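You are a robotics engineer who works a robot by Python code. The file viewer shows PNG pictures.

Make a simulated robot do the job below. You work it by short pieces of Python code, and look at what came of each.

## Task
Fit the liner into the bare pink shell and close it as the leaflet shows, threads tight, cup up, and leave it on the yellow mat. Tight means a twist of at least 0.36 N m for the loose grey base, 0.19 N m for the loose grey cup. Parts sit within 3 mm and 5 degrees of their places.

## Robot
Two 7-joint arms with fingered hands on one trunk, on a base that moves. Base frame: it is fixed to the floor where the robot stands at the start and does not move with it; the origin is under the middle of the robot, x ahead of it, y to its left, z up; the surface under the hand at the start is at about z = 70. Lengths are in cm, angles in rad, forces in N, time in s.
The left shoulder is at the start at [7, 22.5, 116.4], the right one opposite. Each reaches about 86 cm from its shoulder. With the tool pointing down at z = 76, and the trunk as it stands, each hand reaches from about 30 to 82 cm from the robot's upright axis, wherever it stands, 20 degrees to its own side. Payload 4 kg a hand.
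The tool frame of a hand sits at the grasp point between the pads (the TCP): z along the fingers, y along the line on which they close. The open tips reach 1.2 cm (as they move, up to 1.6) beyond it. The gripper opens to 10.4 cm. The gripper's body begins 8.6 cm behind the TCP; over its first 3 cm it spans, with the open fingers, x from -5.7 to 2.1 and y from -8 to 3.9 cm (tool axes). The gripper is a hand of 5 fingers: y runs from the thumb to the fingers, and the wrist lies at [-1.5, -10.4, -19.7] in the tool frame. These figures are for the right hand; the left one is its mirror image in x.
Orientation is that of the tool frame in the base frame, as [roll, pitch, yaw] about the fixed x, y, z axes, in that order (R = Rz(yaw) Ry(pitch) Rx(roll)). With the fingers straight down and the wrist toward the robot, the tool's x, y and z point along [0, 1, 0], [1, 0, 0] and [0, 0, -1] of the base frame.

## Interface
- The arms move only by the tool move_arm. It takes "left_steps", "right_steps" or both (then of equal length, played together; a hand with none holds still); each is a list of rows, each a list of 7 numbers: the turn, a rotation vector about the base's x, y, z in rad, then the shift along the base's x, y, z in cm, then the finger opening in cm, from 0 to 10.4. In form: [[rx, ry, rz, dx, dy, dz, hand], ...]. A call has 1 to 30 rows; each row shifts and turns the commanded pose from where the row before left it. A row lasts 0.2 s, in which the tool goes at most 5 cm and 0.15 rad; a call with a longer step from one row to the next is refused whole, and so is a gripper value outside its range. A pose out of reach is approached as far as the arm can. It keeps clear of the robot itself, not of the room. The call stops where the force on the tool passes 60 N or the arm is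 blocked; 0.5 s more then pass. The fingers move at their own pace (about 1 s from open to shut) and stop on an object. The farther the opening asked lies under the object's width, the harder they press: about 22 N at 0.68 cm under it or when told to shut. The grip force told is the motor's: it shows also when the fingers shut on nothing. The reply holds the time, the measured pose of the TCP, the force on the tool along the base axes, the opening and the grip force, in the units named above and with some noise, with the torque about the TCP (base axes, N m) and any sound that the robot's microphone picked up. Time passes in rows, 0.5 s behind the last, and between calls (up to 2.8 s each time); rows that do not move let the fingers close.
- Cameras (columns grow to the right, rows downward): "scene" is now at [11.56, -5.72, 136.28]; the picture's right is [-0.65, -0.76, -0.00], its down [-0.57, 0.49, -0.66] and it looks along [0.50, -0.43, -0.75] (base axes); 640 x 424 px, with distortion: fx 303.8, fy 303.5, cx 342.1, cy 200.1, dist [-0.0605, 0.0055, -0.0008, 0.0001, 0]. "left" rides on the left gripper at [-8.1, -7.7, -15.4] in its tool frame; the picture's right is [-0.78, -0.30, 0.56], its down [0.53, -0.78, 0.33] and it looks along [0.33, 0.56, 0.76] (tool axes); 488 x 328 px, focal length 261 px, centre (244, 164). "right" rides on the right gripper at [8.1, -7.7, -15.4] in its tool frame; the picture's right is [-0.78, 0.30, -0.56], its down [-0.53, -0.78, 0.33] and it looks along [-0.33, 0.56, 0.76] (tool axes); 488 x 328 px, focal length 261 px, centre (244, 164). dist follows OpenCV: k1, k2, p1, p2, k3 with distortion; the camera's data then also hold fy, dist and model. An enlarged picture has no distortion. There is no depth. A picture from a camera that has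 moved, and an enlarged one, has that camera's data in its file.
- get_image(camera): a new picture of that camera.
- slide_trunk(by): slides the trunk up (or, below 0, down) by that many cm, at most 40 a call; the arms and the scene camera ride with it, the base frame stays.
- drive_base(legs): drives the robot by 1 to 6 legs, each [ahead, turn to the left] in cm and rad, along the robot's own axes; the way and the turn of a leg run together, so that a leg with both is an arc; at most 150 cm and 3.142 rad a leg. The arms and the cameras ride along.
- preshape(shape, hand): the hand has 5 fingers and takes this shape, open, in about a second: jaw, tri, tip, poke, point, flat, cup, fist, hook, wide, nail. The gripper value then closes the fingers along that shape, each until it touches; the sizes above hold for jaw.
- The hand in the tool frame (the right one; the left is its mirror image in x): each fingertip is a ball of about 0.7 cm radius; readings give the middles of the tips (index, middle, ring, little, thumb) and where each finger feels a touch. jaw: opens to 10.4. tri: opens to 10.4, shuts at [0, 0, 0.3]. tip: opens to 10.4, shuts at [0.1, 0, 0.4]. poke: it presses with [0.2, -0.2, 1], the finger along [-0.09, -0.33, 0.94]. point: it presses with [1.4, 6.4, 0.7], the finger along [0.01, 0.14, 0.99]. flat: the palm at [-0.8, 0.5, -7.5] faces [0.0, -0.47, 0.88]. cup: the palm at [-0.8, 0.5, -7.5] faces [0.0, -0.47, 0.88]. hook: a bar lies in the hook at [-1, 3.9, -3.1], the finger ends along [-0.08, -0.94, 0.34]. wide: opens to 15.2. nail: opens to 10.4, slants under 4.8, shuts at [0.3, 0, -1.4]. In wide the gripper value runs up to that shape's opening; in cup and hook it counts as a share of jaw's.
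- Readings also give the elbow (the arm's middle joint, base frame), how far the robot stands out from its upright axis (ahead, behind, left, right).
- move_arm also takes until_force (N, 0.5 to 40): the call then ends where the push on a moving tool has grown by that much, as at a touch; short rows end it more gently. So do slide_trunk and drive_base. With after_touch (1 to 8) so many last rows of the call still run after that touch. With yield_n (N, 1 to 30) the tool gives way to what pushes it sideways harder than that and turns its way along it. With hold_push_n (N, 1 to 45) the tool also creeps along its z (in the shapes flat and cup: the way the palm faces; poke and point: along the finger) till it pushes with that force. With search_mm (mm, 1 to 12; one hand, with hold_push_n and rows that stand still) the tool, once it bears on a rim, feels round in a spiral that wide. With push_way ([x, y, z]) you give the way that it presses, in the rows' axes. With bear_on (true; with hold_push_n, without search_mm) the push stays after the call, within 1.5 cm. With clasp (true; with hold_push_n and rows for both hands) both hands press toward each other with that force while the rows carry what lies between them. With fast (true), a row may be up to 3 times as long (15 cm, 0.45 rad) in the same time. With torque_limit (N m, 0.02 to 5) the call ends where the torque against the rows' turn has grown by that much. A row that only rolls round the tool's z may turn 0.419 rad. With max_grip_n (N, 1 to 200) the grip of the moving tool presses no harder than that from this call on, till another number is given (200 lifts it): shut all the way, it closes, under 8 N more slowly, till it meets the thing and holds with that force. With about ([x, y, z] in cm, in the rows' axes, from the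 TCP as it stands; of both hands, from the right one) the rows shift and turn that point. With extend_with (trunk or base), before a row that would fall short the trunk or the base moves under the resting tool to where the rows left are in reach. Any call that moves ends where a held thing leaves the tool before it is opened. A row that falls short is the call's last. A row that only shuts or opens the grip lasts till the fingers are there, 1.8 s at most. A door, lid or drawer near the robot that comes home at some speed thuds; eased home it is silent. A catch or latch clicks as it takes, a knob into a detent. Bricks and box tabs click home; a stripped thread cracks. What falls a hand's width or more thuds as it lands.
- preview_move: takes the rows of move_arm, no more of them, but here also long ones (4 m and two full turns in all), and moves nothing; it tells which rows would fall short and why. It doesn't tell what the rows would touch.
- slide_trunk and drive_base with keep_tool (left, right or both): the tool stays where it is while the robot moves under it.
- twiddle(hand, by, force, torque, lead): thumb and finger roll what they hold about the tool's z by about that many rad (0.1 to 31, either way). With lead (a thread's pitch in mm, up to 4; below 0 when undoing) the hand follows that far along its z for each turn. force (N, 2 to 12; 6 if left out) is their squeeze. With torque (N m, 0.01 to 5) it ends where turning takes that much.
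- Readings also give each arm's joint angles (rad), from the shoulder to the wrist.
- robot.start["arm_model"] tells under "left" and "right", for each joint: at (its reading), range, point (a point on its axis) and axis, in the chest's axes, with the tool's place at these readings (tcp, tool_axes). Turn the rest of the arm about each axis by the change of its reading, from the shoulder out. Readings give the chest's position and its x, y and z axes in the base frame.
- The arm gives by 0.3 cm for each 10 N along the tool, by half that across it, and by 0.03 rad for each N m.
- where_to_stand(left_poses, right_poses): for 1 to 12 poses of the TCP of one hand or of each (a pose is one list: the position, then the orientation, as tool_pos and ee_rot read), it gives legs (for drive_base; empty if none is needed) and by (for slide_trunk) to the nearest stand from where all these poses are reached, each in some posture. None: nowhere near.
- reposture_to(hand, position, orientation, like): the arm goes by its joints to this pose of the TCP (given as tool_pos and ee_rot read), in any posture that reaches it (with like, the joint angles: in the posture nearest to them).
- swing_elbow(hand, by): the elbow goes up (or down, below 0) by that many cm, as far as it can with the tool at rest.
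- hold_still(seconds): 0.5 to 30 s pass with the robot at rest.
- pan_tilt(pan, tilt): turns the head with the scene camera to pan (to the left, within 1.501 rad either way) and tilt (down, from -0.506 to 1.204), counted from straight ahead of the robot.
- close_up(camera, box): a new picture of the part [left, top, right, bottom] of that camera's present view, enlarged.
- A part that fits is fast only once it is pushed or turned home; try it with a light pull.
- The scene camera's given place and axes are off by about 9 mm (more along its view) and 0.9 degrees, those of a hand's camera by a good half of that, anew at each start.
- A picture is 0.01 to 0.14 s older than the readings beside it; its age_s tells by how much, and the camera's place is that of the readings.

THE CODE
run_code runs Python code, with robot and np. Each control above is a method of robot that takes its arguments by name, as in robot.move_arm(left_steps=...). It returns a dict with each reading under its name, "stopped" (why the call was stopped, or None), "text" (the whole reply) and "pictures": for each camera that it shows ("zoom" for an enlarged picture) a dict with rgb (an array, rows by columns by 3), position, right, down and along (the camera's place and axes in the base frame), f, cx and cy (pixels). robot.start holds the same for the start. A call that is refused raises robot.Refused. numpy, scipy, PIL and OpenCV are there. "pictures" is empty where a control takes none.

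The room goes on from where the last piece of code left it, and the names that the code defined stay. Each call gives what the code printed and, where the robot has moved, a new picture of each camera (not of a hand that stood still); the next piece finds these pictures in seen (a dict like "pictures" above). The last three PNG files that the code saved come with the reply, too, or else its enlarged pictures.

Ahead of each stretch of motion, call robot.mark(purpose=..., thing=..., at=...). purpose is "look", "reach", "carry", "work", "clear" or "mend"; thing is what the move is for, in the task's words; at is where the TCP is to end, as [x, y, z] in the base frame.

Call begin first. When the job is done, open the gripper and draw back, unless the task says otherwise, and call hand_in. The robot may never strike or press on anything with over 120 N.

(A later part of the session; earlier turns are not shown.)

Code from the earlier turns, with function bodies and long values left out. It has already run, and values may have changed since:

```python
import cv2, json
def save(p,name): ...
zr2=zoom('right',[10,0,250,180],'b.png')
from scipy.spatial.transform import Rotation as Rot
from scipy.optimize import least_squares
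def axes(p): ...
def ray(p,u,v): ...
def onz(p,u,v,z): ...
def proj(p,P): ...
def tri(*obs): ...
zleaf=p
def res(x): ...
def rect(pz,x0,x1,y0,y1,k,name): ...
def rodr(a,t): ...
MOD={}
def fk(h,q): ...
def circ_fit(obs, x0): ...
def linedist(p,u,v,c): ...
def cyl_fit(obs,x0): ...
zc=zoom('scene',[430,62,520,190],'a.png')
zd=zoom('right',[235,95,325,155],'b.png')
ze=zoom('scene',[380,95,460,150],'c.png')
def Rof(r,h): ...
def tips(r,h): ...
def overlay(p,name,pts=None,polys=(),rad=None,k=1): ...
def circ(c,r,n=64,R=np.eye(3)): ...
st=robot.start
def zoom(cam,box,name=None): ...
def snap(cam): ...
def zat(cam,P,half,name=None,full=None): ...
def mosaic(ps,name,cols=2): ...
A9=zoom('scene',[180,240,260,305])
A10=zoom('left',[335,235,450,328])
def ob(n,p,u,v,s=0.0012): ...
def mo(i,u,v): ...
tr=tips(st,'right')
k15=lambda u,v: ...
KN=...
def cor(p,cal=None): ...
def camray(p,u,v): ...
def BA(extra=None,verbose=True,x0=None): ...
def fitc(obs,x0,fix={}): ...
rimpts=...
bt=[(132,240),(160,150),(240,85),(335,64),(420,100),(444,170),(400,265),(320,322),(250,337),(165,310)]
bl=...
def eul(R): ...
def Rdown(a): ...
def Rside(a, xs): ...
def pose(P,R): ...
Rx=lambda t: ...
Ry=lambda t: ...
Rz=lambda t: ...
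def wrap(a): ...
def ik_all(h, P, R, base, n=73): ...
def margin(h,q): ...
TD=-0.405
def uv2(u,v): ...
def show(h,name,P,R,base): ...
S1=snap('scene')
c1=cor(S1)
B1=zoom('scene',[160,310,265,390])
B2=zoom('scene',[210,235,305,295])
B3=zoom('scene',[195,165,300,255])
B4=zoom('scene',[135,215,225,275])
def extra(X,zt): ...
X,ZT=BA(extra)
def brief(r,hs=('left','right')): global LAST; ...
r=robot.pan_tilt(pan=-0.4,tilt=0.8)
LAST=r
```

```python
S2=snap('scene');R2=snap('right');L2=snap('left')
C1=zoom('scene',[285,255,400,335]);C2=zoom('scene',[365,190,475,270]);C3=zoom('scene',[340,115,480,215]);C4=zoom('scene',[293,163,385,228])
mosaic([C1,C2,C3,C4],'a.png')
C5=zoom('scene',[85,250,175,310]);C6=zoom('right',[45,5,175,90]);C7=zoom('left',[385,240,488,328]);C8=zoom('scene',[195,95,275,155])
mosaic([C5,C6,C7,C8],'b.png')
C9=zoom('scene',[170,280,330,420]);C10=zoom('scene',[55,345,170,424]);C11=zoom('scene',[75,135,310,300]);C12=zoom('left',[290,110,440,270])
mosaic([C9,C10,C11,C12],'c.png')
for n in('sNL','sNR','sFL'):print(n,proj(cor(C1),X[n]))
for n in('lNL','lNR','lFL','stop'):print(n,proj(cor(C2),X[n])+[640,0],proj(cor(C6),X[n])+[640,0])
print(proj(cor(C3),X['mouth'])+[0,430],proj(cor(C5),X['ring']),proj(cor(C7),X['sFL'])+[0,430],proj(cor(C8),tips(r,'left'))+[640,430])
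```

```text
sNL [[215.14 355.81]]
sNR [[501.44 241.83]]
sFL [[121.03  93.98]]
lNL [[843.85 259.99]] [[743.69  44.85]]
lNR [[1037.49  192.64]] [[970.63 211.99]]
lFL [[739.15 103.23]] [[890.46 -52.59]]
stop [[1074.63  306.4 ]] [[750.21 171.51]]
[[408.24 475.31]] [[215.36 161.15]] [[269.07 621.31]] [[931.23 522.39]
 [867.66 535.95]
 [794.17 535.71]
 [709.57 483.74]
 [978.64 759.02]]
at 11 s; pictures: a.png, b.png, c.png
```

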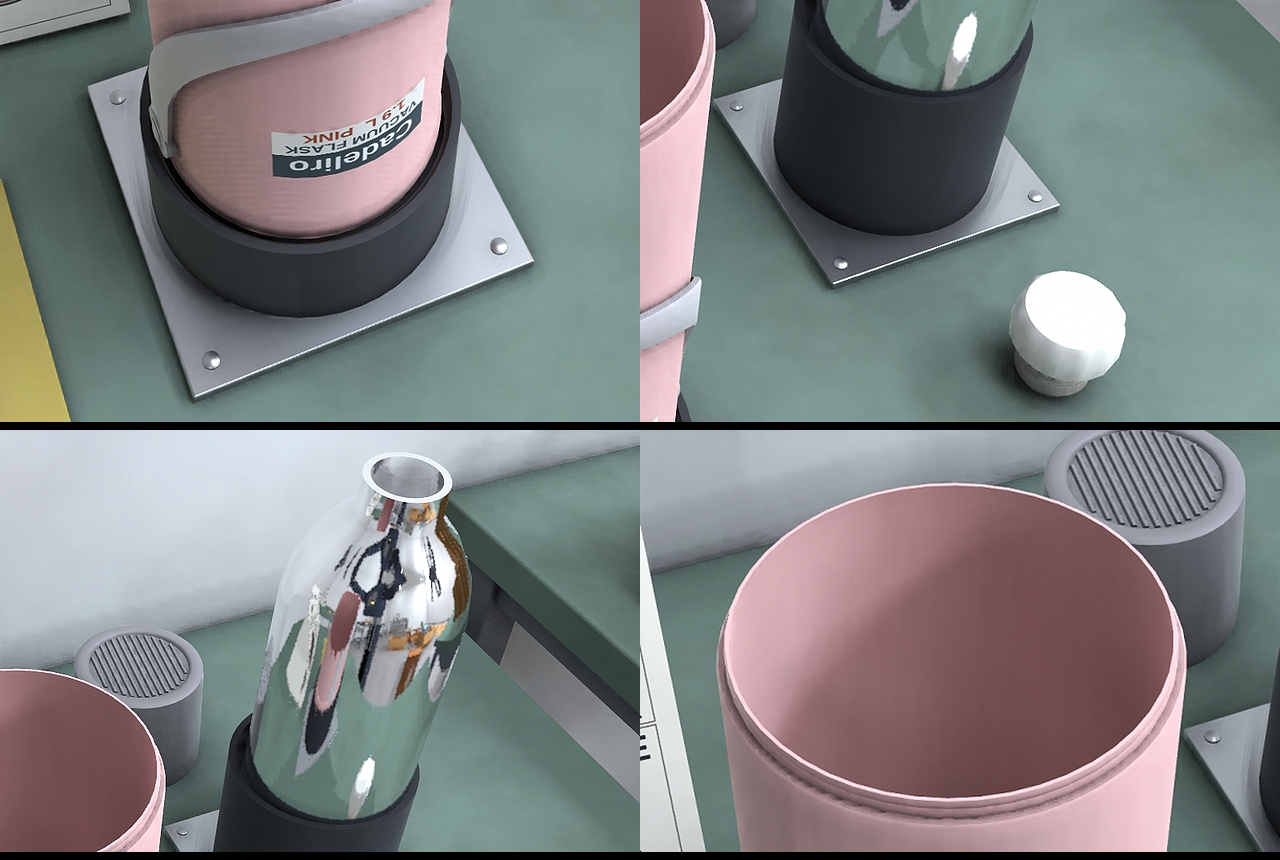

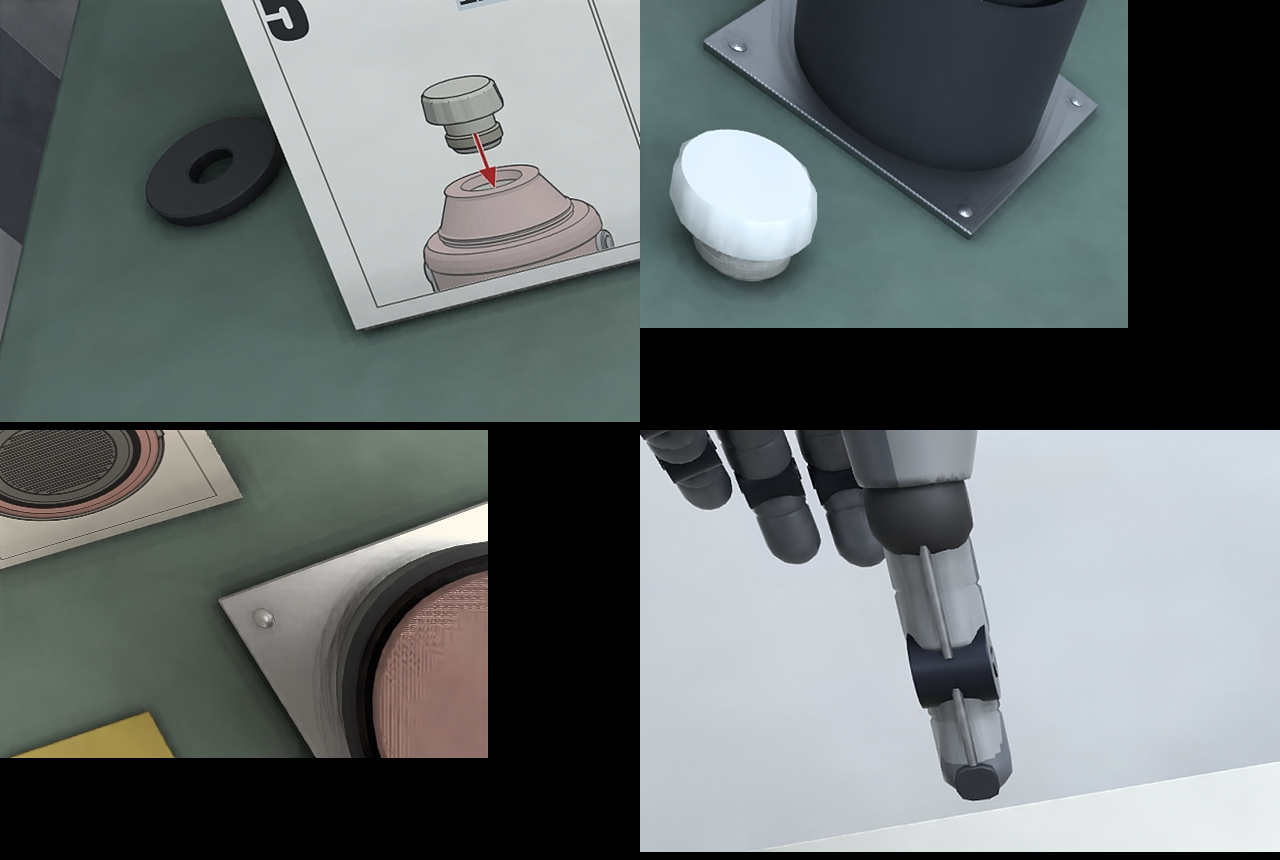

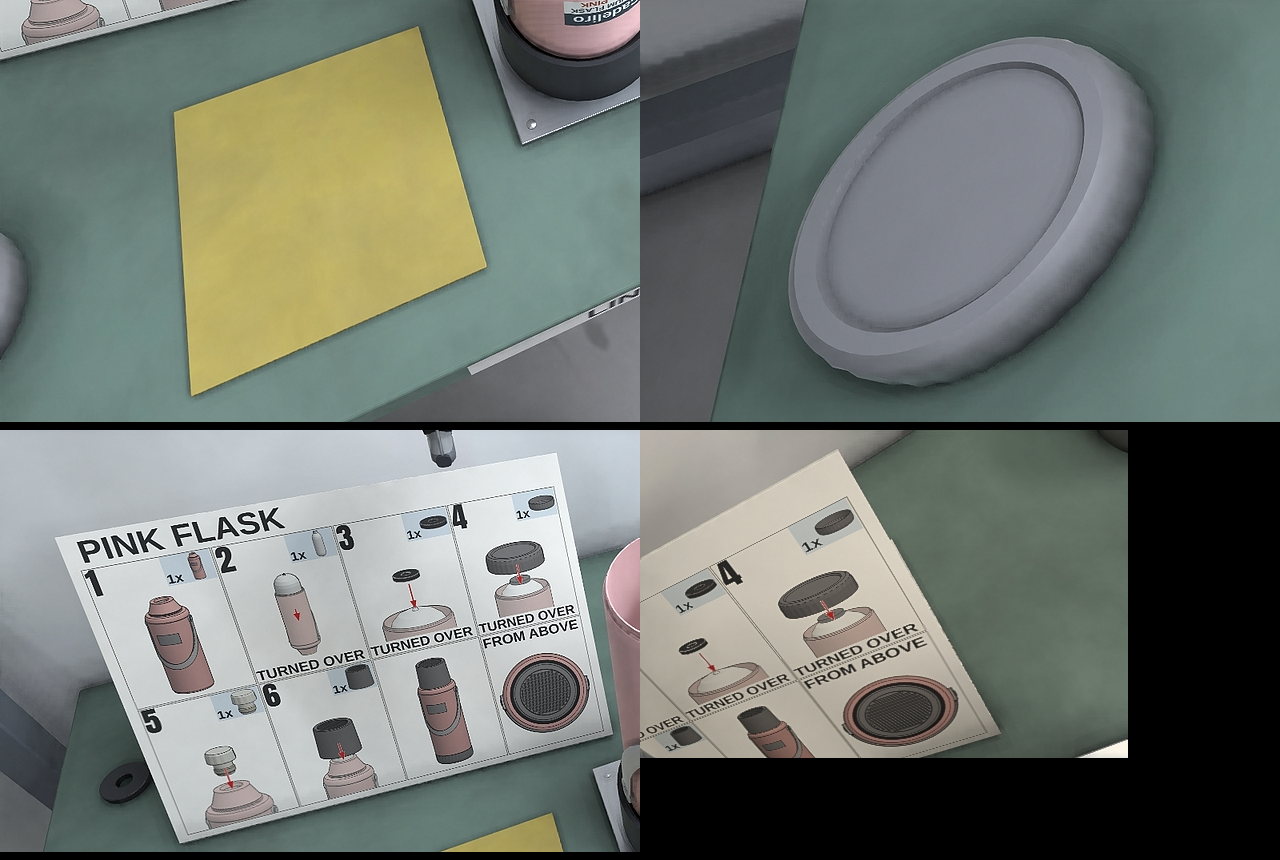

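```python
ob('sNL',C1,211,360);ob('sNR',C1,498,246);ob('sFL',C1,118,98)
ob('lNL',C2,*mo(1,840,264));ob('lNR',C2,*mo(1,1035,197));ob('lFL',C2,*mo(1,737,106));ob('stop',C2,*mo(1,1073,310),s=.002);ob('mouth',C3,*mo(2,407,477))
ob('ring',C5,212,166);ob('leafBL',C5,377,307);ob('leafBL0',C5,356,329)
ob('lNL',C6,*mo(1,738,46));ob('lNR',C6,*mo(1,965,211));ob('lFR',C6,*mo(1,1076,101));ob('stop',C6,*mo(1,743,176),s=.003)
ob('sFL',C7,*mo(2,264,619));ob('leafBR',C7,*mo(2,242,497));ob('m2',C7,*mo(2,149,712))
ob('m1',C9,174,112);ob('m2',C9,419,26);ob('m3',C9,486,266);ob('m4',C9,191,395)
ob('leafc',C11,*mo(2,55,537));ob('leafTR',C11,*mo(2,556,453));ob('leafTR',C12,*mo(3,838,450));ob('leafTR',zleaf,538,33);ob('leafTL',C11,*mo(2,81,570))
tl2=tips(r,'left')
KN+=[(tl2[3],C8,*mo(3,706,485),.2),(tl2[2],C8,*mo(3,794,538),.2),(tl2[1],C8,*mo(3,863,542),.25)]
ex0=extra
def extra(X,zt):
    o=ex0(X,zt);e=X['lNR']-X['lNL'];o+=list((X['lFR']-X['lNR']-np.array([-e[1],e[0],0]))/.04);return o
X,ZT=BA(extra)
print('s holder',(X['sNL']+X['sFR'])/2,'l holder',(X['lNL']+X['lFR'])/2)
def edgepts(p,c,r,sign=1,w=6,n=72,ch=None,arcs=None):
    # snap the projected circle to the strongest nearby edge
    g=p['rgb'].astype(np.float32);g=cv2.GaussianBlur(g,(0,0),.8);q=cor(p);uv=proj(q,circ(c,r,n+1))[:-1];cc=proj(q,c)[0];out=[]
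    tg=np.roll(uv,-1,0)-np.roll(uv,1,0);nn=np.stack([tg[:,1],-tg[:,0]],1);nn/=np.linalg.norm(nn,axis=1)[:,None];nn*=np.sign(((uv-cc)*nn).sum(1))[:,None]
    ts=np.arange(-w,w+.01,.25)
    for a,b in zip(uv,nn):
        s=(a+ts[:,None]*b).astype(np.float32)
        if s.min()<1 or s[:,0].max()>g.shape[1]-2 or s[:,1].max()>g.shape[0]-2: continue
        v=cv2.remap(g,s[None,:,0],s[None,:,1],cv2.INTER_LINEAR)[0]
        d=np.linalg.norm(np.gradient(v,axis=0),axis=1) if sign==0 else sign*np.gradient(v.mean(1))
        i=d.argmax()
        if 0<i<len(ts)-1: out.append(tuple(s[i]))
    return out
def fitcr(obs,x0,fix={}):
    idx=[i for i in range(4) if i not in fix];x0=np.array(x0,float)
    for i in fix:x0[i]=fix[i]
    pre=[ray(cor(p),u,v) for p,uv in obs for u,v in uv];O=np.array([a for a,b in pre]);D=np.array([b for a,b in pre])
    def res(y):
        x=x0.copy();x[idx]=y;return np.linalg.norm((O+D*((x[2]-O[:,2])/D[:,2])[:,None])[:,:2]-x[:2],axis=1)-x[3]
    s=least_squares(res,x0[idx],loss='cauchy',f_scale=.04);x0[idx]=s.x;return x0,round(float(np.median(np.abs(s.fun))),3)
rim2=[mo(3,*a) for a in[(727,645),(760,563),(850,504),(955,485),(1070,508),(1150,570),(1175,645),(1140,730),(1050,785),(950,798),(840,775),(755,715)]]
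x,e=fitcr([(ze,rimpts),(C4,rim2)],[41,-53,102,5.7]);print('rim',x,e)
x,e=fitcr([(q,edgepts(q,x[:3],x[3]-.05,1,8)) for q in(ze,B4,C4)],x);print('rim inner',x,e);RIM=x
print('shell cyl',cyl_fit([(cor(p),u,v) for p,u,v in[(ze,95,210),(ze,66,410),(ze,540,270),(ze,495,410),(zr2,139,60),(zr2,395,10),(zr2,320,142),(C4,*mo(3,721,700)),(C4,*mo(3,740,845)),(C4,*mo(3,1184,700)),(C4,*mo(3,1171,845))]],[41,-53,6]))
b3=[mo(1,*a) for a in[(795,270),(830,180),(920,90),(1030,50),(1085,70),(1103,120),(1070,225),(980,320),(880,355),(815,330)]]
print('base top',fitcr([(A9,bt),(A10,bl),(C10,b3)],[56,-5,73,6]))
print('cup top',fitcr([(zd,[(231,110),(240,80),(268,72),(320,100),(350,145),(245,170),(275,200)]),(C3,[mo(2,*a) for a in[(90,665),(110,640),(145,634),(180,648),(191,668),(170,693),(135,697),(102,685)]])],[58,-83,78,3.5]))
# liner axis from silhouettes
sil=[(zc,234,232),(zc,262,160),(zc,352,255),(zc,392,180),(B3,*mo(2,172,600)),(B3,*mo(2,204,752)),(B3,*mo(2,352,605)),(B3,*mo(2,368,725)),(C3,*mo(2,253,712)),(C3,*mo(2,272,620)),(C3,*mo(2,420,757)),(C3,*mo(2,461,635))]
def axfit(sil,x0,z0,z1,pri=None):
    pre=[ray(cor(p),u,v) for p,u,v in sil]
    def res(x):
        a=np.array([x[0],x[1],z0]);b=np.array([x[2],x[3],z1]);e=(b-a)/np.linalg.norm(b-a)
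        o_=[abs((a-o)@np.cross(d,e))/np.linalg.norm(np.cross(d,e))-x[4] for o,d in pre]
        return np.r_[o_,pri(x) if pri else []]
    s=least_squares(res,x0);return s.x,s.fun
hl=(X['lNL']+X['lFR'])/2
print('liner',axfit(sil,[42.5,-82.5,41.2,-81.6,5.2],75,X['mouth'][2],lambda x:x[2:4]-X['mouth'][:2]))
print('l holder top',fitcr([(zc,[(232,275),(260,291),(300,297),(335,289),(347,272)]),(C2,[mo(1,*a) for a in[(806,30),(840,75),(900,97),(960,98),(1010,75),(1033,35)]])],[42.5,-82.5,81,6]))
```

```text
cost 15.36204868073444 table 70.07897772730276
scene [ 0.43 -0.37 -0.27] [ 0.01  0.12 -0.02]
left [ 0.09 -0.03 -0.78] [ 0.2  -0.14  0.09]
right [-0.08 -0.43 -0.46] [ 0.49 -0.27  0.33]
lFL [ 50.12 -78.58  70.58]
lFR [ 45.45 -89.59  70.58]
lNL [ 39.11 -73.91  70.57]
lNR [ 34.43 -84.92  70.58]
leafBL [ 72.32 -16.67  71.32]
leafBL0 [ 72.61 -15.73  70.43]
leafBR [ 52.88 -52.81  70.43]
leafTL [ 84.1  -22.94  93.87]
leafTR [ 66.34 -60.04  96.26]
leafc [ 85.83 -22.9   96.57]
m1 [ 58.08 -24.38  70.27]
m2 [ 50.25 -42.71  70.25]
m3 [ 31.98 -34.82  70.28]
m4 [ 39.83 -16.55  70.28]
mouth [ 41.1  -81.24 102.31]
ring [ 83.35 -14.23  70.79]
sFL [ 49.51 -49.16  70.57]
sFR [ 44.19 -61.64  70.58]
sNL [ 37.03 -43.81  70.58]
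sNR [ 31.69 -56.3   70.58]
stop [ 27.98 -76.23  75.19]
big []
s holder [ 40.61 -52.73  70.58] l holder [ 42.28 -81.75  70.58]
rim [ 40.67 -52.81 102.07   5.64] 0.042
rim inner [ 40.63 -52.74 102.16   5.61] 0.012
shell cyl (array([ 40.56, -52.73,   6.01]), array([-0.01,  0.  , -0.03, -0.02,  0.02, -0.07,  0.08, -0.01,  0.  ,
       -0.02,  0.06]))
base top (array([55.93, -5.88, 73.63,  5.46]), 0.052)
cup top (array([ 58.65, -82.99,  78.38,   3.56]), 0.026)
liner (array([ 41.96, -81.27,  41.03, -81.27,   5.13]), array([ 0.03, -0.09, -0.11,  0.1 , -0.1 , -0.04,  0.1 ,  0.05,  0.07,
        0.1 ,  0.02, -0.11, -0.07, -0.03]))
l holder top (array([ 41.85, -81.01,  81.68,   5.61]), 0.017)
at 11 s; pictures: none, as the robot has not moved
```

```python
cSh=np.array([40.61,-52.73]);cMat=np.mean([X[n] for n in('m1','m2','m3','m4')],0)[:2]
def baseof(r,dz=0):
    c=r['chest position'];ax=np.array(r['chest axes']);return (c[0],c[1],np.arctan2(ax[0][1],ax[0][0]),c[2]+dz)
def fkw(h,q,b):
    t,R,P,A=fk(h,q);Rb=Rz(b[2]);o=np.array([b[0],b[1],b[3]]);return Rb@t+o,Rb@R,P@Rb.T+o
def iksw(h,P,R,b,sw,near=None):
    sol=ik_all(h,P,R,b,145);sol=[s for s in sol if s[0][1]<1.6 or near is not None]
    if not sol:return None
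    m=min(abs(s[1]-sw) for s in sol);sol=[s for s in sol if abs(s[1]-sw)<m+1e-6]
    return min(sol,key=lambda s:np.abs(s[0]-(near if near is not None else 0)).sum())
b=baseof(LAST);print(b)
aL=-0.45;RL=Rside(aL,1);gL=np.array([41.55,-81.35,88.3]);pre=gL-13*RL[:,2]
q0=np.array(LAST['right_joint angles'])
s=iksw('right',pre,RL,b,.8,np.array([0,.5,-.3,1.8,1.8,.7,.2]));print(s);qpre=s[0]
for t in np.linspace(0,1,9):
    P,R,J=fkw('right',q0+(qpre-q0)*t,b);print(round(t,2),P,R[:,2],'E',J[3],'W',J[5])
q=qpre
for d in(13,8,4,0):
    s=iksw('right',gL-d*RL[:,2],RL,b,.8,q);q=s[0];print(d,q,s[2])
b2=baseof(LAST,18);qg=q
for sgn in(-1,1):
  q=qg
  for t in np.linspace(0,1,9):
    P=(1-t)*(gL+[0,0,18])+t*np.array([36,-72,119]);R=Rside(aL+t*(0-aL),1)@Rz(sgn*np.pi*t)
    s=iksw('right',P,R,b2,.8+.3*t,q);q=s[0];print(sgn,round(t,2),q,round(s[1],2),R[:,1])
```

```text
(4.37, -19.34, np.float64(-0.3895681706236152), 116.36)
(array([-0.46,  0.49, -0.04,  2.07,  1.97,  0.96,  0.03]), np.float64(0.7853981633974483), array([-13.95, -52.87,  89.4 ]))
0.0 [ -1.11 -91.84  98.85] [ 0. -0. -1.] E [-17.99 -62.7  133.25] W [-11.35 -89.25 118.56]
0.12 [ 13.97 -85.96  94.49] [ 0.23  0.17 -0.96] E [-14.39 -68.3  129.16] W [ -0.73 -89.47 110.97]
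0.25 [ 25.44 -77.61  92.63] [ 0.44  0.39 -0.81] E [-11.28 -72.1  123.4 ] W [  7.76 -86.19 103.3 ]
0.38 [ 33.3  -70.07  93.55] [ 0.62  0.55 -0.56] E [ -9.1  -73.82 116.55] W [ 13.86 -80.64  96.77]
0.5 [ 38.04 -65.76  96.05] [ 0.78  0.58 -0.25] E [ -8.1  -73.36 109.28] W [ 17.73 -74.22  92.04]
0.62 [ 40.05 -65.5   98.08] [0.9  0.43 0.03] E [ -8.31 -70.77 102.33] W [ 19.71 -68.15  89.17]
0.75 [ 39.4  -68.44  97.78] [0.97 0.16 0.18] E [ -9.59 -66.26  96.36] W [ 20.1  -63.27  87.73]
0.88 [ 35.99 -72.58  94.35] [ 0.97 -0.16  0.16] E [-11.62 -60.15  91.92] W [ 19.07 -59.86  87.12]
1.0 [ 29.84 -75.71  88.31] [ 0.9  -0.43  0.  ] E [-13.95 -52.88  89.4 ] W [ 16.63 -57.73  86.8 ]
13 [-0.46  0.49 -0.04  2.07  1.97  0.96  0.03] [-13.95 -52.87  89.4 ]
8 [-0.28  0.55 -0.12  1.96  2.05  1.01  0.  ] [ -9.66 -56.19  88.62]
4 [-0.14  0.57 -0.19  1.85  2.09  1.02 -0.01] [ -6.1  -58.22  88.37]
0 [ 0.    0.58 -0.26  1.74  2.13  1.01 -0.  ] [ -2.48 -59.81  88.44]
-1 0.0 [ 0.    0.58 -0.26  1.74  2.13  1.01 -0.  ] 0.79 [-0.43 -0.9   0.  ]
-1 0.12 [-0.06  0.59 -0.23  1.7   1.77  0.92 -0.04] 0.83 [-0.35 -0.85  0.38]
-1 0.25 [-0.12  0.59 -0.15  1.66  1.35  0.83  0.01] 0.87 [-0.23 -0.67  0.71]
-1 0.38 [-0.17  0.61 -0.05  1.62  0.89  0.78  0.14] 0.92 [-0.11 -0.37  0.92]
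-1 0.5 [-0.19  0.65  0.05  1.59  0.45  0.81  0.26] 0.96 [-0. -0.  1.]
-1 0.62 [-0.2   0.72  0.13  1.58  0.1   0.89  0.32] 1.0 [0.06 0.38 0.92]
-1 0.75 [-0.2   0.78  0.23  1.6  -0.22  0.99  0.34] 1.0 [0.08 0.7  0.71]
-1 0.88 [-0.22  0.88  0.3   1.66 -0.44  1.06  0.27] 1.05 [0.05 0.92 0.38]
-1 1.0 [-0.25  0.98  0.38  1.74 -0.63  1.1   0.17] 1.09 [0. 1. 0.]
1 0.0 [ 0.    0.58 -0.26  1.74  2.13  1.01 -0.  ] 0.79 [-0.43 -0.9   0.  ]
1 0.12 [-0.04  0.65 -0.2   1.93  2.56  1.04  0.02] 0.83 [-0.35 -0.85 -0.38]
1 0.25 [-0.07  0.8  -0.12  2.07 -0.12 -1.07 -3.  ] 0.96 [-0.23 -0.67 -0.71]
1 0.38 [-0.13  0.8   0.1   2.13 -2.78  1.04  0.1 ] 0.92 [-0.11 -0.37 -0.92]
1 0.5 [-0.19  0.87  0.26  2.11 -2.28  1.    0.12] 0.96 [-0. -0. -1.]
1 0.62 [-0.24  0.93  0.38  2.04 -1.78  0.97  0.1 ] 1.0 [ 0.06  0.38 -0.92]
1 0.75 [-0.24  0.95  0.43  1.93 -1.35  1.02  0.08] 1.0 [ 0.08  0.7  -0.71]
1 0.88 [-0.25  0.97  0.42  1.82 -0.96  1.06  0.1 ] 1.05 [ 0.05  0.92 -0.38]
1 1.0 [-0.25  0.98  0.38  1.74 -0.63  1.1   0.17] 1.09 [ 0.  1. -0.]
at 11 s; pictures: none, as the robot has not moved
```

```python
def handsph(h,wide=True):
    w=8.4 if wide else 5.9
    L=[(0.6,w,-1,1),(-2.8,w,-1,1),(-4.3,w,-2.5,1),(0,-w,-1,1.1),(0.6,w*.75,-4.5,1.2),(-4.3,w*.7,-5,1.2),(0,-w*.75,-5,1.8),(0,2,-8,2),(-3.8,2,-8,2),(-1.5,-2,-11,4),(-1.5,-7,-15.3,4.5),(-1.5,-10.4,-19.7,5),(8.1,-7.7,-16.4,3.2),(4,-8,-16,2)]
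    L=np.array(L,float)
    if h=='left':L[:,0]*=-1
    return L
uT=np.array([np.cos(TD),np.sin(TD),0]);vT=np.array([-np.sin(TD),np.cos(TD),0])
OBST={'shell':(*cSh,6.3,70,102.3),'liner':(41.6,-81.4,5.6,70,102.4),'lholder':(42.2,-81.6,6.1,70,81.5),'stopper':(28,-76.2,2.6,70,75.2),'cup':(58.65,-83,5,70,78.5),'base':(56,-5.8,6.4,70,73.7)}
LEAF=np.array([X['leafBL0'],X['leafBR'],X['leafTR'],X['leafc']])
gg=np.linspace(0,1,25);LEAFP=np.array([(1-b_)*((1-a_)*LEAF[0]+a_*LEAF[1])+b_*((1-a_)*LEAF[3]+a_*LEAF[2]) for a_ in gg for b_ in gg])
rear=onz(cor(zr2),391,103,70)-LEAF[1];LEAFP=np.r_[LEAFP,np.array([(1-b_)*((1-a_)*LEAF[0]+a_*LEAF[1]+rear)+b_*((1-a_)*LEAF[3]+a_*LEAF[2]) for a_ in gg for b_ in gg])]
def bodysph(h,P,R,J=None,wide=True):
    L=handsph(h,wide);C=L[:,:3]@R.T+P;r=L[:,3]
    if J is not None:
        t=np.linspace(0,1,7)[:,None];C=np.r_[C,J[5]*(1-t)+J[3]*t,J[3]*(1-t)+J[1]*t];r=np.r_[r,np.linspace(4.8,6,7),[6.2]*7]
    return C,r
def clear(C,r,skip=()):
    d={}
    for n,(x,y,rr,z0,z1) in OBST.items():
        if n in skip: continue
        a=np.hypot(C[:,0]-x,C[:,1]-y)-rr;b=C[:,2]-z1
        d[n]=(np.where((a<0)&(b<0),np.maximum(a,b),np.hypot(np.maximum(a,0),np.maximum(b,0)))-r).min()
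    a=38-C@uT;b=C[:,2]-70
    if 'table' not in skip:d['table']=(np.where((a<0)&(b<0),np.maximum(a,b),np.hypot(np.maximum(a,0),np.maximum(b,0)))-r).min()
    d['leaf']=(np.linalg.norm(C[:,None]-LEAFP[None],axis=2).min(1)-r).min();d['wall']=(97-C@uT-r).min()
    n=min(d,key=d.get);return round(float(d[n]),1),n
c2=cor(S2);print('wall u',onz(c2,384,160,70)@uT,'divider',onz(c2,488,155,70),onz(c2,580,211,70))
res_=[]
for P in[(22,-74,88.3),(18,-76,88.3),(14,-78,88.3),(18,-82,88.3),(22,-80,88.3),(14,-72,88.3),(10,-80,88)]:
  for a in(-.45,-.7,-1.0):
    for sw in(.5,.8,1.1):
        s=iksw('right',P,Rside(a,1),b,sw,qpre)
        if s is None or abs(s[1]-sw)>.1 or margin('right',s[0])<.2: continue
        cl=min(clear(*bodysph('right',*fkw('right',q0+(s[0]-q0)*t,b))) for t in np.linspace(0,1,15))
        res_.append((cl,P,a,sw,s[0]))
for x in sorted(res_,key=lambda x:-x[0][0])[:40]:print(x)
```

```text
wall u 98.37014327460982 divider [  39.38 -128.72   70.  ] [   5.49 -123.07   70.  ]
((3.7, 'shell'), (14, -72, 88.3), -1.0, 0.8, array([-0.64,  0.54, -0.22,  2.23,  1.86,  1.74,  0.12]))
((3.4, 'liner'), (14, -78, 88.3), -1.0, 1.1, array([-0.63,  0.65, -0.1 ,  2.16,  2.04,  1.67,  0.17]))
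((3.2, 'liner'), (22, -74, 88.3), -0.7, 1.1, array([-0.53,  0.74, -0.29,  2.17,  2.  ,  1.56,  0.18]))
((2.6, 'shell'), (18, -76, 88.3), -1.0, 0.8, array([-0.49,  0.53, -0.17,  2.13,  1.95,  1.66,  0.05]))
((2.5, 'shell'), (18, -76, 88.3), -0.7, 1.1, array([-0.74,  0.56,  0.  ,  2.19,  1.92,  1.28,  0.19]))
((2.3, 'shell'), (14, -72, 88.3), -0.7, 1.1, array([-0.9 ,  0.37,  0.05,  2.26,  1.74,  1.17,  0.25]))
((1.9, 'liner'), (10, -80, 88), -1.0, 1.1, array([-0.77,  0.47,  0.14,  2.15,  1.98,  1.4 ,  0.18]))
((1.6, 'shell'), (14, -78, 88.3), -1.0, 0.8, array([-0.64,  0.39,  0.06,  2.16,  1.91,  1.42,  0.06]))
((1.3, 'shell'), (22, -74, 88.3), -0.45, 1.1, array([-0.76,  0.51,  0.07,  2.19,  1.85,  0.96,  0.22]))
((1.2, 'liner'), (18, -82, 88.3), -1.0, 1.1, array([-0.45,  0.72, -0.14,  2.05,  2.15,  1.66,  0.15]))
((1.2, 'liner'), (22, -80, 88.3), -1.0, 0.8, array([-0.33,  0.55, -0.16,  2.01,  2.02,  1.61,  0.01]))
((0.8, 'liner'), (14, -78, 88.3), -0.7, 1.1, array([-0.83,  0.35,  0.24,  2.18,  1.86,  0.98,  0.22]))
((0.8, 'shell'), (14, -72, 88.3), -1.0, 0.5, array([-0.68,  0.28, -0.06,  2.23,  1.74,  1.47,  0.05]))
((0.6, 'shell'), (22, -74, 88.3), -0.7, 0.8, array([-0.59,  0.48, -0.1 ,  2.17,  1.89,  1.3 ,  0.08]))
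((0.5, 'liner'), (18, -82, 88.3), -1.0, 0.8, array([-0.46,  0.47,  0.04,  2.05,  2.  ,  1.43,  0.02]))
((0.5, 'shell'), (10, -80, 88), -1.0, 0.8, array([-0.71,  0.21,  0.28,  2.15,  1.88,  1.14,  0.08]))
((0.3, 'shell'), (14, -72, 88.3), -0.7, 0.8, array([-0.87,  0.1 ,  0.19,  2.26,  1.65,  0.89,  0.21]))
((0.0, 'liner'), (22, -80, 88.3), -1.0, 0.5, array([-0.34,  0.3 ,  0.03,  2.01,  1.88,  1.36, -0.09]))
((-0.2, 'shell'), (22, -74, 88.3), -1.0, 0.5, array([-0.37,  0.37, -0.2 ,  2.09,  1.83,  1.6 , -0.06]))
((-0.2, 'liner'), (18, -76, 88.3), -0.45, 1.1, array([-0.84,  0.31,  0.3 ,  2.17,  1.77,  0.67,  0.29]))
((-0.2, 'shell'), (14, -72, 88.3), -0.45, 1.1, array([-0.93,  0.  ,  0.41,  2.23,  1.42,  0.43,  0.52]))
((-0.6, 'shell'), (18, -76, 88.3), -0.7, 0.8, array([-0.71,  0.29,  0.15,  2.19,  1.84,  1.01,  0.1 ]))
((-0.6, 'liner'), (22, -80, 88.3), -0.7, 1.1, array([-0.56,  0.66, -0.04,  2.09,  2.06,  1.3 ,  0.16]))
((-0.7, 'shell'), (18, -76, 88.3), -1.0, 0.5, array([-0.51,  0.28, -0.  ,  2.13,  1.82,  1.4 , -0.03]))
((-1.0, 'liner'), (18, -82, 88.3), -1.0, 0.5, array([-0.43,  0.22,  0.2 ,  2.05,  1.88,  1.18, -0.08]))
((-1.2, 'liner'), (10, -80, 88), -0.7, 1.1, array([-0.85,  0.17,  0.45,  2.14,  1.81,  0.7 ,  0.28]))
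((-1.3, 'shell'), (14, -78, 88.3), -0.7, 0.8, array([-0.75,  0.09,  0.38,  2.18,  1.8 ,  0.71,  0.12]))
((-1.3, 'liner'), (22, -80, 88.3), -0.7, 0.8, array([-0.55,  0.41,  0.12,  2.09,  1.96,  1.06,  0.03]))
((-1.3, 'shell'), (10, -80, 88), -1.0, 0.5, array([-0.61, -0.03,  0.44,  2.15,  1.79,  0.88, -0.  ]))
((-1.4, 'shell'), (14, -78, 88.3), -1.0, 0.5, array([-0.6 ,  0.13,  0.21,  2.16,  1.8 ,  1.15, -0.02]))
((-1.6, 'shell'), (22, -74, 88.3), -0.45, 0.8, array([-0.72,  0.25,  0.21,  2.19,  1.79,  0.69,  0.13]))
((-1.9, 'liner'), (18, -82, 88.3), -0.7, 1.1, array([-0.69,  0.53,  0.18,  2.09,  2.01,  1.08,  0.17]))
((-2.0, 'liner'), (18, -82, 88.3), -0.7, 0.8, array([-0.62,  0.28,  0.32,  2.09,  1.95,  0.83,  0.04]))
((-2.1, 'liner'), (14, -78, 88.3), -0.45, 1.1, array([-0.85,  0.15,  0.5 ,  2.14,  1.65,  0.41,  0.42]))
((-2.2, 'liner'), (18, -76, 88.3), -0.45, 0.8, array([-0.74,  0.06,  0.44,  2.17,  1.73,  0.39,  0.19]))
((-2.2, 'liner'), (22, -80, 88.3), -0.7, 0.5, array([-0.5 ,  0.15,  0.27,  2.09,  1.89,  0.8 , -0.08]))
((-2.3, 'shell'), (14, -78, 88.3), -0.7, 0.5, array([-0.63, -0.14,  0.54,  2.18,  1.77,  0.44,  0.01]))
((-2.6, 'shell'), (22, -74, 88.3), -0.7, 0.5, array([-0.6 ,  0.22,  0.06,  2.17,  1.79,  1.03, -0.  ]))
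((-2.7, 'liner'), (22, -80, 88.3), -0.45, 1.1, array([-0.7 ,  0.5 ,  0.23,  2.08,  1.95,  0.78,  0.22]))
((-2.8, 'shell'), (14, -72, 88.3), -0.7, 0.5, array([-0.8 , -0.16,  0.34,  2.26,  1.54,  0.6 ,  0.2 ]))
at 11 s; pictures: none, as the robot has not moved
```

```python
from scipy.spatial.transform import Slerp
def slerp(Ra,Rb,t): return Rot.from_rotvec(t*Rot.from_matrix(Rb@Ra.T).as_rotvec()).as_matrix()@Ra
P0=np.array(LAST['right_tool_pos']);Rr0=Rof(LAST,'right');res_=[]
for f in(.2,.35,.5,.65):
  for g in(.2,.35,.5,.65,.8):
    for sw in(.9,1.2,1.4):
        P=P0+(pre-P0)*f;R=slerp(Rr0,RL,g)
        s=iksw('right',P,R,b,sw,qpre)
        if s is None or abs(s[1]-sw)>.1 or margin('right',s[0])<.2 or s[0][1]>1.45: continue
        cl=min(clear(*bodysph('right',*fkw('right',q0+(s[0]-q0)*t,b))) for t in np.linspace(0,1,15))
        dev=max(np.linalg.norm(fkw('right',q0+(s[0]-q0)*t,b)[0]-(P0+(P-P0)*t)) for t in np.linspace(0,1,9))
        res_.append((cl,f,g,sw,round(float(dev),1),s[0]))
for x in sorted(res_,key=lambda x:-x[0][0])[:30]:print(x)
CMD={h:[np.array(LAST[h+'_tool_pos']),Rof(LAST,h),10.4] for h in('left','right')}
def rows(h,wps,step=4.0,rstep=.13,start=None,n=None,smooth=True):
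    # wps: list of (P,R,grip); smooth path through them, returns rows
    P,R,g=start or CMD[h];Ps=[np.array(P,float)];Rs=[R];gs=[g]
    for w in wps:
        Ps.append(np.array(w[0],float) if w[0] is not None else Ps[-1]);Rs.append(w[1] if w[1] is not None else Rs[-1]);gs.append(w[2] if len(w)>2 and w[2] is not None else gs[-1])
    L=[max(np.linalg.norm(Ps[i+1]-Ps[i])/step,Rot.from_matrix(Rs[i+1]@Rs[i].T).magnitude()/rstep,1e-3) for i in range(len(wps))]
    T=np.r_[0,np.cumsum(L)];N=n or int(np.ceil(T[-1]-1e-6))
    def at(t):
        t=min(max(t,0),T[-1]);i=min(np.searchsorted(T,t,side='right')-1,len(L)-1);f=(t-T[i])/L[i]
        return Ps[i]+(Ps[i+1]-Ps[i])*f,slerp(Rs[i],Rs[i+1],f),gs[i]+(gs[i+1]-gs[i])*f
    path=[]
    for k in range(N+1):
        t=T[-1]*k/N;a=at(t)
        if smooth and 0<k<N:
            w=min(1.,t,T[-1]-t);a=(np.mean([at(t+d*w)[0] for d in(-1,-.5,0,.5,1)],0),a[1],a[2])
        path.append(a)
    out=[[*map(float,Rot.from_matrix(b_[1]@a_[1].T).as_rotvec()),*map(float,b_[0]-a_[0]),float(b_[2])] for a_,b_ in zip(path,path[1:])]
    return out,path
rw,path=rows('right',[(pre,RL,10.4)]);print(len(rw));print(robot.preview_move(right_steps=rw)['text'])
```

```text
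((6.3, 'liner'), 0.2, 0.2, 0.9, 36.7, array([-0.8 ,  0.75,  1.39,  1.74,  1.61, -1.29, -0.32]))
((3.8, 'liner'), 0.2, 0.35, 0.9, 37.9, array([-0.8 ,  0.64,  1.38,  1.76,  1.71, -1.12, -0.19]))
((3.3, 'liner'), 0.35, 0.2, 0.9, 35.7, array([-0.74,  0.73,  1.27,  1.88,  1.51, -1.23, -0.19]))
((1.4, 'liner'), 0.5, 0.2, 0.9, 34.2, array([-0.67,  0.71,  1.14,  1.99,  1.38, -1.17, -0.06]))
((0.7, 'liner'), 0.35, 0.35, 0.9, 37.1, array([-0.75,  0.6 ,  1.27,  1.9 ,  1.58, -1.04, -0.07]))
((0.3, 'liner'), 0.2, 0.5, 0.9, 39.4, array([-0.78,  0.52,  1.34,  1.8 ,  1.77, -0.93, -0.06]))
((-0.4, 'liner'), 0.5, 0.35, 0.9, 35.8, array([-0.7 ,  0.58,  1.13,  2.01,  1.43, -0.97,  0.06]))
((-0.8, 'liner'), 0.2, 0.8, 0.9, 43.1, array([-0.74,  0.28,  1.21,  1.94,  1.75, -0.48,  0.32]))
((-1.2, 'liner'), 0.35, 0.65, 0.9, 40.3, array([-0.73,  0.35,  1.16,  1.99,  1.62, -0.61,  0.22]))
((-1.3, 'liner'), 0.35, 0.5, 0.9, 38.6, array([-0.74,  0.47,  1.23,  1.94,  1.62, -0.84,  0.06]))
((-1.3, 'liner'), 0.65, 0.2, 0.9, 32.3, array([-0.6 ,  0.71,  0.98,  2.07,  1.23, -1.12,  0.08]))
((-2.0, 'liner'), 0.2, 0.65, 0.9, 41.2, array([-0.76,  0.39,  1.28,  1.87,  1.79, -0.72,  0.1 ]))
((-2.2, 'liner'), 0.5, 0.5, 0.9, 37.4, array([-0.71,  0.44,  1.09,  2.05,  1.44, -0.75,  0.2 ]))
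((-2.2, 'liner'), 0.65, 0.35, 0.9, 34.0, array([-0.65,  0.57,  0.98,  2.1 ,  1.25, -0.9 ,  0.21]))
((-3.2, 'liner'), 0.35, 0.8, 0.9, 42.1, array([-0.72,  0.24,  1.07,  2.04,  1.51, -0.37,  0.48]))
((-3.4, 'liner'), 0.5, 0.8, 1.2, 38.8, array([-0.92,  0.4 ,  0.81,  2.12, -0.27, -0.1 ,  2.34]))
((-3.5, 'liner'), 0.5, 0.65, 0.9, 39.1, array([-0.71,  0.32,  1.02,  2.08,  1.4 , -0.51,  0.39]))
((-4.0, 'liner'), 0.65, 0.2, 1.2, 31.0, array([-0.91,  0.85,  1.02,  2.07,  1.32, -0.87,  0.17]))
((-4.3, 'liner'), 0.65, 0.8, 0.9, 38.7, array([-0.71,  0.26,  0.72,  2.17,  0.28, -0.21,  1.58]))
((-4.4, 'liner'), 0.65, 0.5, 0.9, 35.8, array([-0.68,  0.44,  0.94,  2.13,  1.21, -0.66,  0.38]))
((-5.0, 'liner'), 0.65, 0.65, 0.9, 37.4, array([-0.7 ,  0.33,  0.85,  2.15,  1.06, -0.41,  0.66]))
((-5.0, 'liner'), 0.65, 0.65, 1.2, 35.5, array([-0.9 ,  0.51,  0.78,  2.15,  0.57, -0.2 ,  1.3 ]))
((-5.2, 'liner'), 0.35, 0.8, 1.2, 40.4, array([-0.95,  0.38,  0.97,  2.04,  1.71, -0.1 ,  0.44]))
((-5.3, 'liner'), 0.65, 0.35, 1.2, 32.5, array([-0.92,  0.72,  0.98,  2.1 ,  1.3 , -0.64,  0.33]))
((-5.5, 'liner'), 0.5, 0.8, 0.9, 40.7, array([-0.72,  0.23,  0.91,  2.12,  1.11, -0.26,  0.82]))
((-5.8, 'liner'), 0.5, 0.65, 1.2, 37.5, array([-0.94,  0.47,  0.94,  2.08,  1.43, -0.24,  0.51]))
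((-5.8, 'liner'), 0.65, 0.8, 1.2, 35.6, array([-0.88,  0.47,  0.63,  2.17,  2.4 ,  0.28, -0.38]))
((-5.9, 'liner'), 0.65, 0.5, 1.2, 34.1, array([-0.92,  0.6 ,  0.89,  2.13,  1.18, -0.4 ,  0.58]))
17
every row is in reach
right fingertips at the last pose, as now bent (base frame): [[27.6, -81.1, 89.0], [27.6, -81.2, 87.3], [27.3, -81.0, 85.6], [25.7, -80.0, 84.1], [32.6, -70.5, 88.4]]
at 11 s; pictures: scene
```

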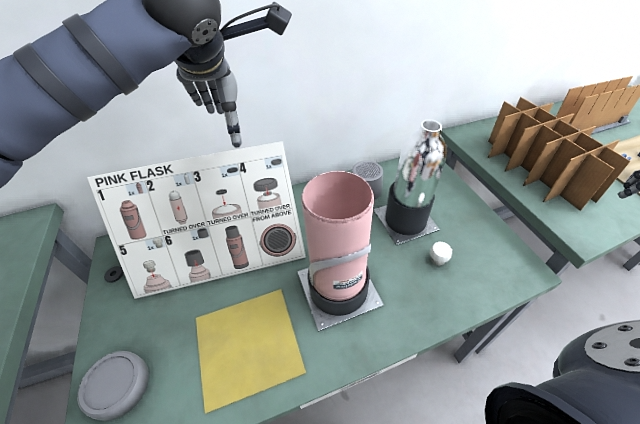

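```python
def longrows(h,wps,start=None):
    P,R,g=start or CMD[h];out=[]
    for w in wps:
        out.append([*map(float,Rot.from_matrix(w[1]@R.T).as_rotvec()),*map(float,np.array(w[0])-P),10.]);P,R=np.array(w[0],float),w[1]
    return out
dz=np.array([0,0,18.])
def flipw(n=6,aE=0.1,PE=np.array([38,-68,119.])):
    return [((1-t)*(gL+dz)+t*PE,Rside(aL+t*(aE-aL),1)@Rz(-np.pi*t)) for t in np.linspace(0,1,n+1)[1:]]
W=[(pre,RL),(gL,RL)]+[(P-dz,R) for P,R in flipw()]+[(np.r_[cSh,119]-dz,Rside(.1,-1)),(np.r_[cSh,106]-dz,Rside(.1,-1))]
print(robot.preview_move(right_steps=longrows('right',W))['text'])
def track(h,q,b,path,verbose=4):
    q=np.array(q,float);out=[]
    for k,w in enumerate(path):
        P,R=w[0],w[1]
        for it in range(30):
            t,Rc,J,A=fk(h,q);Rb=Rz(b[2]);o=np.array([b[0],b[1],b[3]])
            e=np.r_[(Rb.T@(P-o)-t)/30,Rot.from_matrix(Rb.T@R@Rc.T).as_rotvec()]
            if np.abs(e).max()<1e-4:break
            Jm=np.r_[np.cross(A,t-J).T/30,A.T];dq=Jm.T@np.linalg.solve(Jm@Jm.T+1e-4*np.eye(6),e)
            q=np.clip(q+dq*min(1,.1/np.abs(dq).max()),MOD[h]['rng'][:,0]+.05,MOD[h]['rng'][:,1]-.05)
        out.append(q.copy())
        if verbose and(k%verbose==0 or k==len(path)-1):print(k,q,'err',round(float(np.abs(e).max()),3),'E',fkw(h,q,b)[2][3])
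    return out
rw,path=rows('right',W);_=track('right',q0,b,path)
```

```text
every row is in reach
right fingertips at the last pose, as now bent (base frame): [[40.4, -46.9, 87.6], [40.5, -46.7, 89.3], [40.1, -46.8, 91.0], [38.2, -47.2, 92.5], [41.5, -58.5, 88.2]]
0 [ 0.6   2.28 -1.41  1.55 -0.12  0.74  1.76] err 0.0 E [-17.98 -62.82 133.12]
4 [ 0.91  2.27 -1.61  1.79  0.14  0.47  1.83] err 0.0 E [-22.29 -61.35 128.35]
8 [ 1.59  2.32 -2.04  2.03  0.35  0.09  1.71] err 0.0 E [-26.98 -58.1  115.07]
12 [ 2.32  2.52 -2.51  2.18 -0.22 -0.24  2.08] err 0.128 E [-22.1  -54.71  97.51]
16 [ 2.44  2.52 -2.52  2.42 -1.31 -1.14  2.95] err 0.969 E [-19.81 -55.64  95.41]
20 [ 2.92  2.52 -2.52  2.13 -2.3  -1.96  2.92] err 1.658 E [ -9.32 -59.95  90.61]
24 [ 2.7   2.52 -2.52  2.15 -2.14 -1.49  2.92] err 1.13 E [-14.28 -57.91  92.09]
28 [ 2.72  2.52 -2.52  2.02 -2.09 -0.84  2.95] err 0.862 E [-14.01 -58.02  91.98]
32 [ 2.66  2.44 -2.52  1.9  -2.43 -0.86  2.95] err 0.687 E [-15.35 -59.54  93.99]
36 [ 1.62  1.26 -2.52  1.66 -1.83 -1.61  2.63] err 0.34 E [  1.08 -75.8  115.31]
40 [ 1.72  1.36 -2.52  1.64 -2.24 -1.29  2.54] err 0.0 E [ -2.39 -75.51 115.99]
44 [ 1.98  1.52 -2.49  1.75 -2.77 -1.01  2.56] err 0.0 E [ -7.13 -74.47 116.09]
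48 [ 1.97  1.44 -2.5   2.12 -2.6  -0.62  2.24] err 0.0 E [ -4.95 -75.03 116.96]
52 [ 1.46  1.14 -2.41  1.92 -2.21 -0.84  1.67] err 0.0 E [  4.87 -75.59 113.18]
at 11 s; pictures: scene
```

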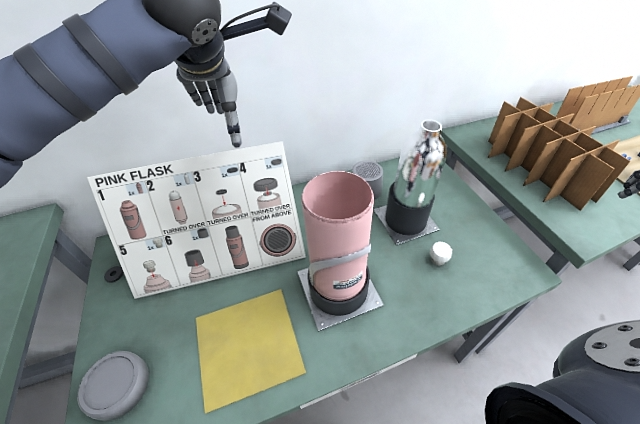

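```python
from scipy.optimize import minimize
ts=np.linspace(0,1,11)
def evalq(qs):
    F=[fkw('right',q0+(qs-q0)*t,b) for t in ts];Ps=np.array([f[0] for f in F])
    e=Ps[-1]-Ps[0];tt=np.clip((Ps-Ps[0])@e/(e@e),0,1);dev=np.linalg.norm(Ps-Ps[0]-tt[:,None]*e,axis=1).max()
    L=np.linalg.norm(np.diff(Ps,axis=0),axis=1).sum()+np.linalg.norm(pre-Ps[-1])
    A=sum(Rot.from_matrix(F[i+1][1]@F[i][1].T).magnitude() for i in range(10))+Rot.from_matrix(RL@F[-1][1].T).magnitude()
    sink=min(Ps[0,2],Ps[-1,2])-Ps[:,2].min()
    return F,L,A,dev,sink
def clr(C,r):
    o=[]
    for n,(x,y,rr,z0,z1) in OBST.items():
        a=np.hypot(C[:,0]-x,C[:,1]-y)-rr;b_=C[:,2]-z1
        o.append((np.where((a<0)&(b_<0),np.maximum(a,b_),np.hypot(np.maximum(a,0),np.maximum(b_,0)))-r).min())
    return min(min(o),(C[:,2]-70-r).min())
def cost(qs):
    F,L,A,dev,sink=evalq(qs);c=min(clr(*bodysph('right',f[0],f[1])) for f in F)
    return L+20*A+3*max(0,dev-12)**2+3*max(0,7-c)**2+3*max(0,sink-3)**2+3*np.linalg.norm(qs-qpre)
s=minimize(cost,np.array([0,1.1,-.7,1.9,.8,.8,1.]),method='L-BFGS-B',bounds=[(-.9,2),(.3,1.25),(-2,2),(.5,2.25),(-2.5,2.5),(.15,1.7),(-2.5,2.5)],options=dict(maxiter=60))
qs=s.x;F,L,A,dev,sink=evalq(qs);print(qs,L,A,dev,sink)
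for f in F:print(f[0],f[1][:,2],f[1][:,0],'E',f[2][3],clear(*bodysph('right',*f)))
rw,path=rows('right',W,start=(F[-1][0],F[-1][1],10));_=track('right',qs,b,path)
```

```text
[-0.54  1.25 -0.65  1.93  1.46  1.36  0.74] 55.98294867774955 2.950050253369108 4.381071487983428 0.0
[ -1.11 -91.84  98.85] [ 0. -0. -1.] [ 0.38  0.93 -0.  ] E [-17.99 -62.7  133.25] (28.9, 'table')
[  5.96 -87.84  95.76] [ 0.09  0.15 -0.99] [0.23 0.96 0.16] E [-15.54 -65.8  132.02] (22.0, 'liner')
[ 11.86 -82.98  93.15] [ 0.17  0.31 -0.94] [0.09 0.94 0.33] E [-13.34 -68.48 130.09] (15.2, 'liner')
[ 16.61 -77.85  91.29] [ 0.26  0.46 -0.85] [-0.03  0.88  0.47] E [-11.5  -70.67 127.56] (10.5, 'liner')
[ 20.35 -73.03  90.25] [ 0.36  0.6  -0.72] [-0.13  0.79  0.6 ] E [-10.13 -72.3  124.57] (7.4, 'liner')
[ 23.19 -69.04  89.89] [ 0.46  0.69 -0.56] [-0.2   0.69  0.69] E [ -9.3  -73.36 121.25] (6.3, 'liner')
[ 25.24 -66.22  89.92] [ 0.57  0.72 -0.39] [-0.24  0.6   0.76] E [ -9.06 -73.8  117.78] (6.3, 'liner')
[ 26.51 -64.73  89.95] [ 0.7   0.69 -0.22] [-0.25  0.52  0.82] E [ -9.42 -73.63 114.32] (6.5, 'liner')
[ 26.92 -64.53  89.61] [ 0.81  0.58 -0.08] [-0.23  0.45  0.86] E [-10.35 -72.86 111.05] (7.1, 'liner')
[ 26.31 -65.37  88.59] [0.91 0.4  0.01] [-0.18  0.39  0.9 ] E [-11.82 -71.52 108.11] (8.2, 'liner')
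[ 24.51 -66.83  86.76] [0.98 0.18 0.03] [-0.09  0.32  0.94] E [-13.73 -69.64 105.66] (9.1, 'table')
0 [-0.54  1.25 -0.65  1.93  1.46  1.36  0.74] err 0.0 E [-13.73 -69.64 105.66]
4 [-0.41  1.06 -0.52  2.06  1.96  1.36  0.44] err 0.0 E [-13.29 -67.   100.13]
8 [ 0.    0.83 -0.51  1.84  2.23  1.26  0.17] err 0.0 E [ -5.04 -65.28  93.28]
12 [ 0.1   0.85 -0.62  1.7   1.96  1.22  0.07] err 0.0 E [ -3.26 -66.48  94.  ]
16 [ 0.11  0.97 -0.73  1.65  1.63  1.23 -0.03] err 0.0 E [ -4.41 -68.58  96.81]
20 [ 0.14  1.1  -0.8   1.61  1.3   1.24 -0.13] err 0.0 E [ -5.23 -70.72 100.37]
24 [ 0.2   1.23 -0.85  1.59  0.99  1.21 -0.25] err 0.0 E [ -5.88 -72.53 104.48]
28 [ 0.28  1.37 -0.86  1.63  0.67  1.14 -0.37] err 0.0 E [ -6.64 -73.72 108.89]
32 [ 0.36  1.5  -0.84  1.72  0.35  1.03 -0.48] err 0.0 E [ -7.72 -74.13 113.18]
36 [ 0.39  1.52 -0.83  2.04  0.23  0.68 -0.59] err 0.0 E [ -7.89 -74.14 113.91]
40 [ 0.29  1.26 -0.91  2.02  0.15  0.54 -0.79] err 0.0 E [ -5.34 -73.15 105.75]
41 [ 0.26  1.19 -0.94  1.92  0.12  0.59 -0.84] err 0.0 E [ -4.79 -72.36 103.4 ]
at 11 s; pictures: none, as the robot has not moved
```

```python
def sync(h,r=None,g=None):
    r=r or LAST;CMD[h]=[np.array(r[h+'_tool_pos']),Rof(r,h),CMD[h][2] if g is None else g]
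def go(h,wps,step=4.0,rstep=.13,n=None,show=True,**kw):
    rw,path=rows(h,wps,step,rstep,n=n)
    for i in range(0,len(rw),30):
        r=robot.move_arm(**{h+'_steps':rw[i:i+30]},**kw)
        if r['stopped']:break
    global LAST;LAST=r
    CMD[h]=list(path[-1])
    if r['stopped'] or kw.get('hold_push_n') or kw.get('yield_n'): sync(h,r)
    if show or r['stopped']:brief(r,(h,))
    return r
robot.mark(purpose='reach',thing='liner',at=[float(a) for a in gL])
r=brief(robot.preshape(shape='wide',hand='right'),('right',));CMD['right'][2]=15.2
Pq,Rq,_=fkw('right',qs,b)
r=brief(robot.reposture_to(hand='right',position=[float(a) for a in Pq],orientation=[float(a) for a in eul(Rq)],like=[float(a) for a in qs]),('right',));sync('right')
pre2=gL-9.5*RL[:,2]
rw,path=rows('right',[(pre2,RL,15.2)]);print(min(clear(*bodysph('right',P,R)) for P,R,g in path),len(rw))
```

```text
right pos [-1.18, -91.93, 98.68] rot [-3.141, 0.0, 1.182] F [0.0, -0.3, 0.5] T [0.02, -0.03, 0.01] w 15.06 g 0.1
   q [0.602, 2.29, -1.407, 1.553, -0.117, 0.742, 1.765] E [-17.91, -62.88, 133.34] {'right_shape': 'wide', 'right_fingertips': [[0.59, 8.21, -1.38], [-1.11, 8.12, -1.24], [-2.8, 8.06, -1.53], [-4.59, 7.45, -3.44], [0.06, -8.3, -1.44]]}
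t 11.7 base [4.56, -19.15, -0.386] chest [4.37, -19.34, 116.36]
Traceback (most recent call last):
  File "code24", line 17, in <module>
    r=brief(robot.reposture_to(hand='right',position=[float(a) for a in Pq],orientation=[float(a) for a in eul(Rq)],like=[float(a) for a in qs]),('right',));sync('right')
            ~~~~~~~~~~~~~~~~~~^^^^^^^^^^^^^^^^^^^^^^^^^^^^^^^^^^^^^^^^^^^^^^^^^^^^^^^^^^^^^^^^^^^^^^^^^^^^^^^^^^^^^^^^^^^^^^^^^^^^^^^^^^^^^^^^^^
Refused: it found no way there; nothing moved
at 12 s; pictures: scene, right
```

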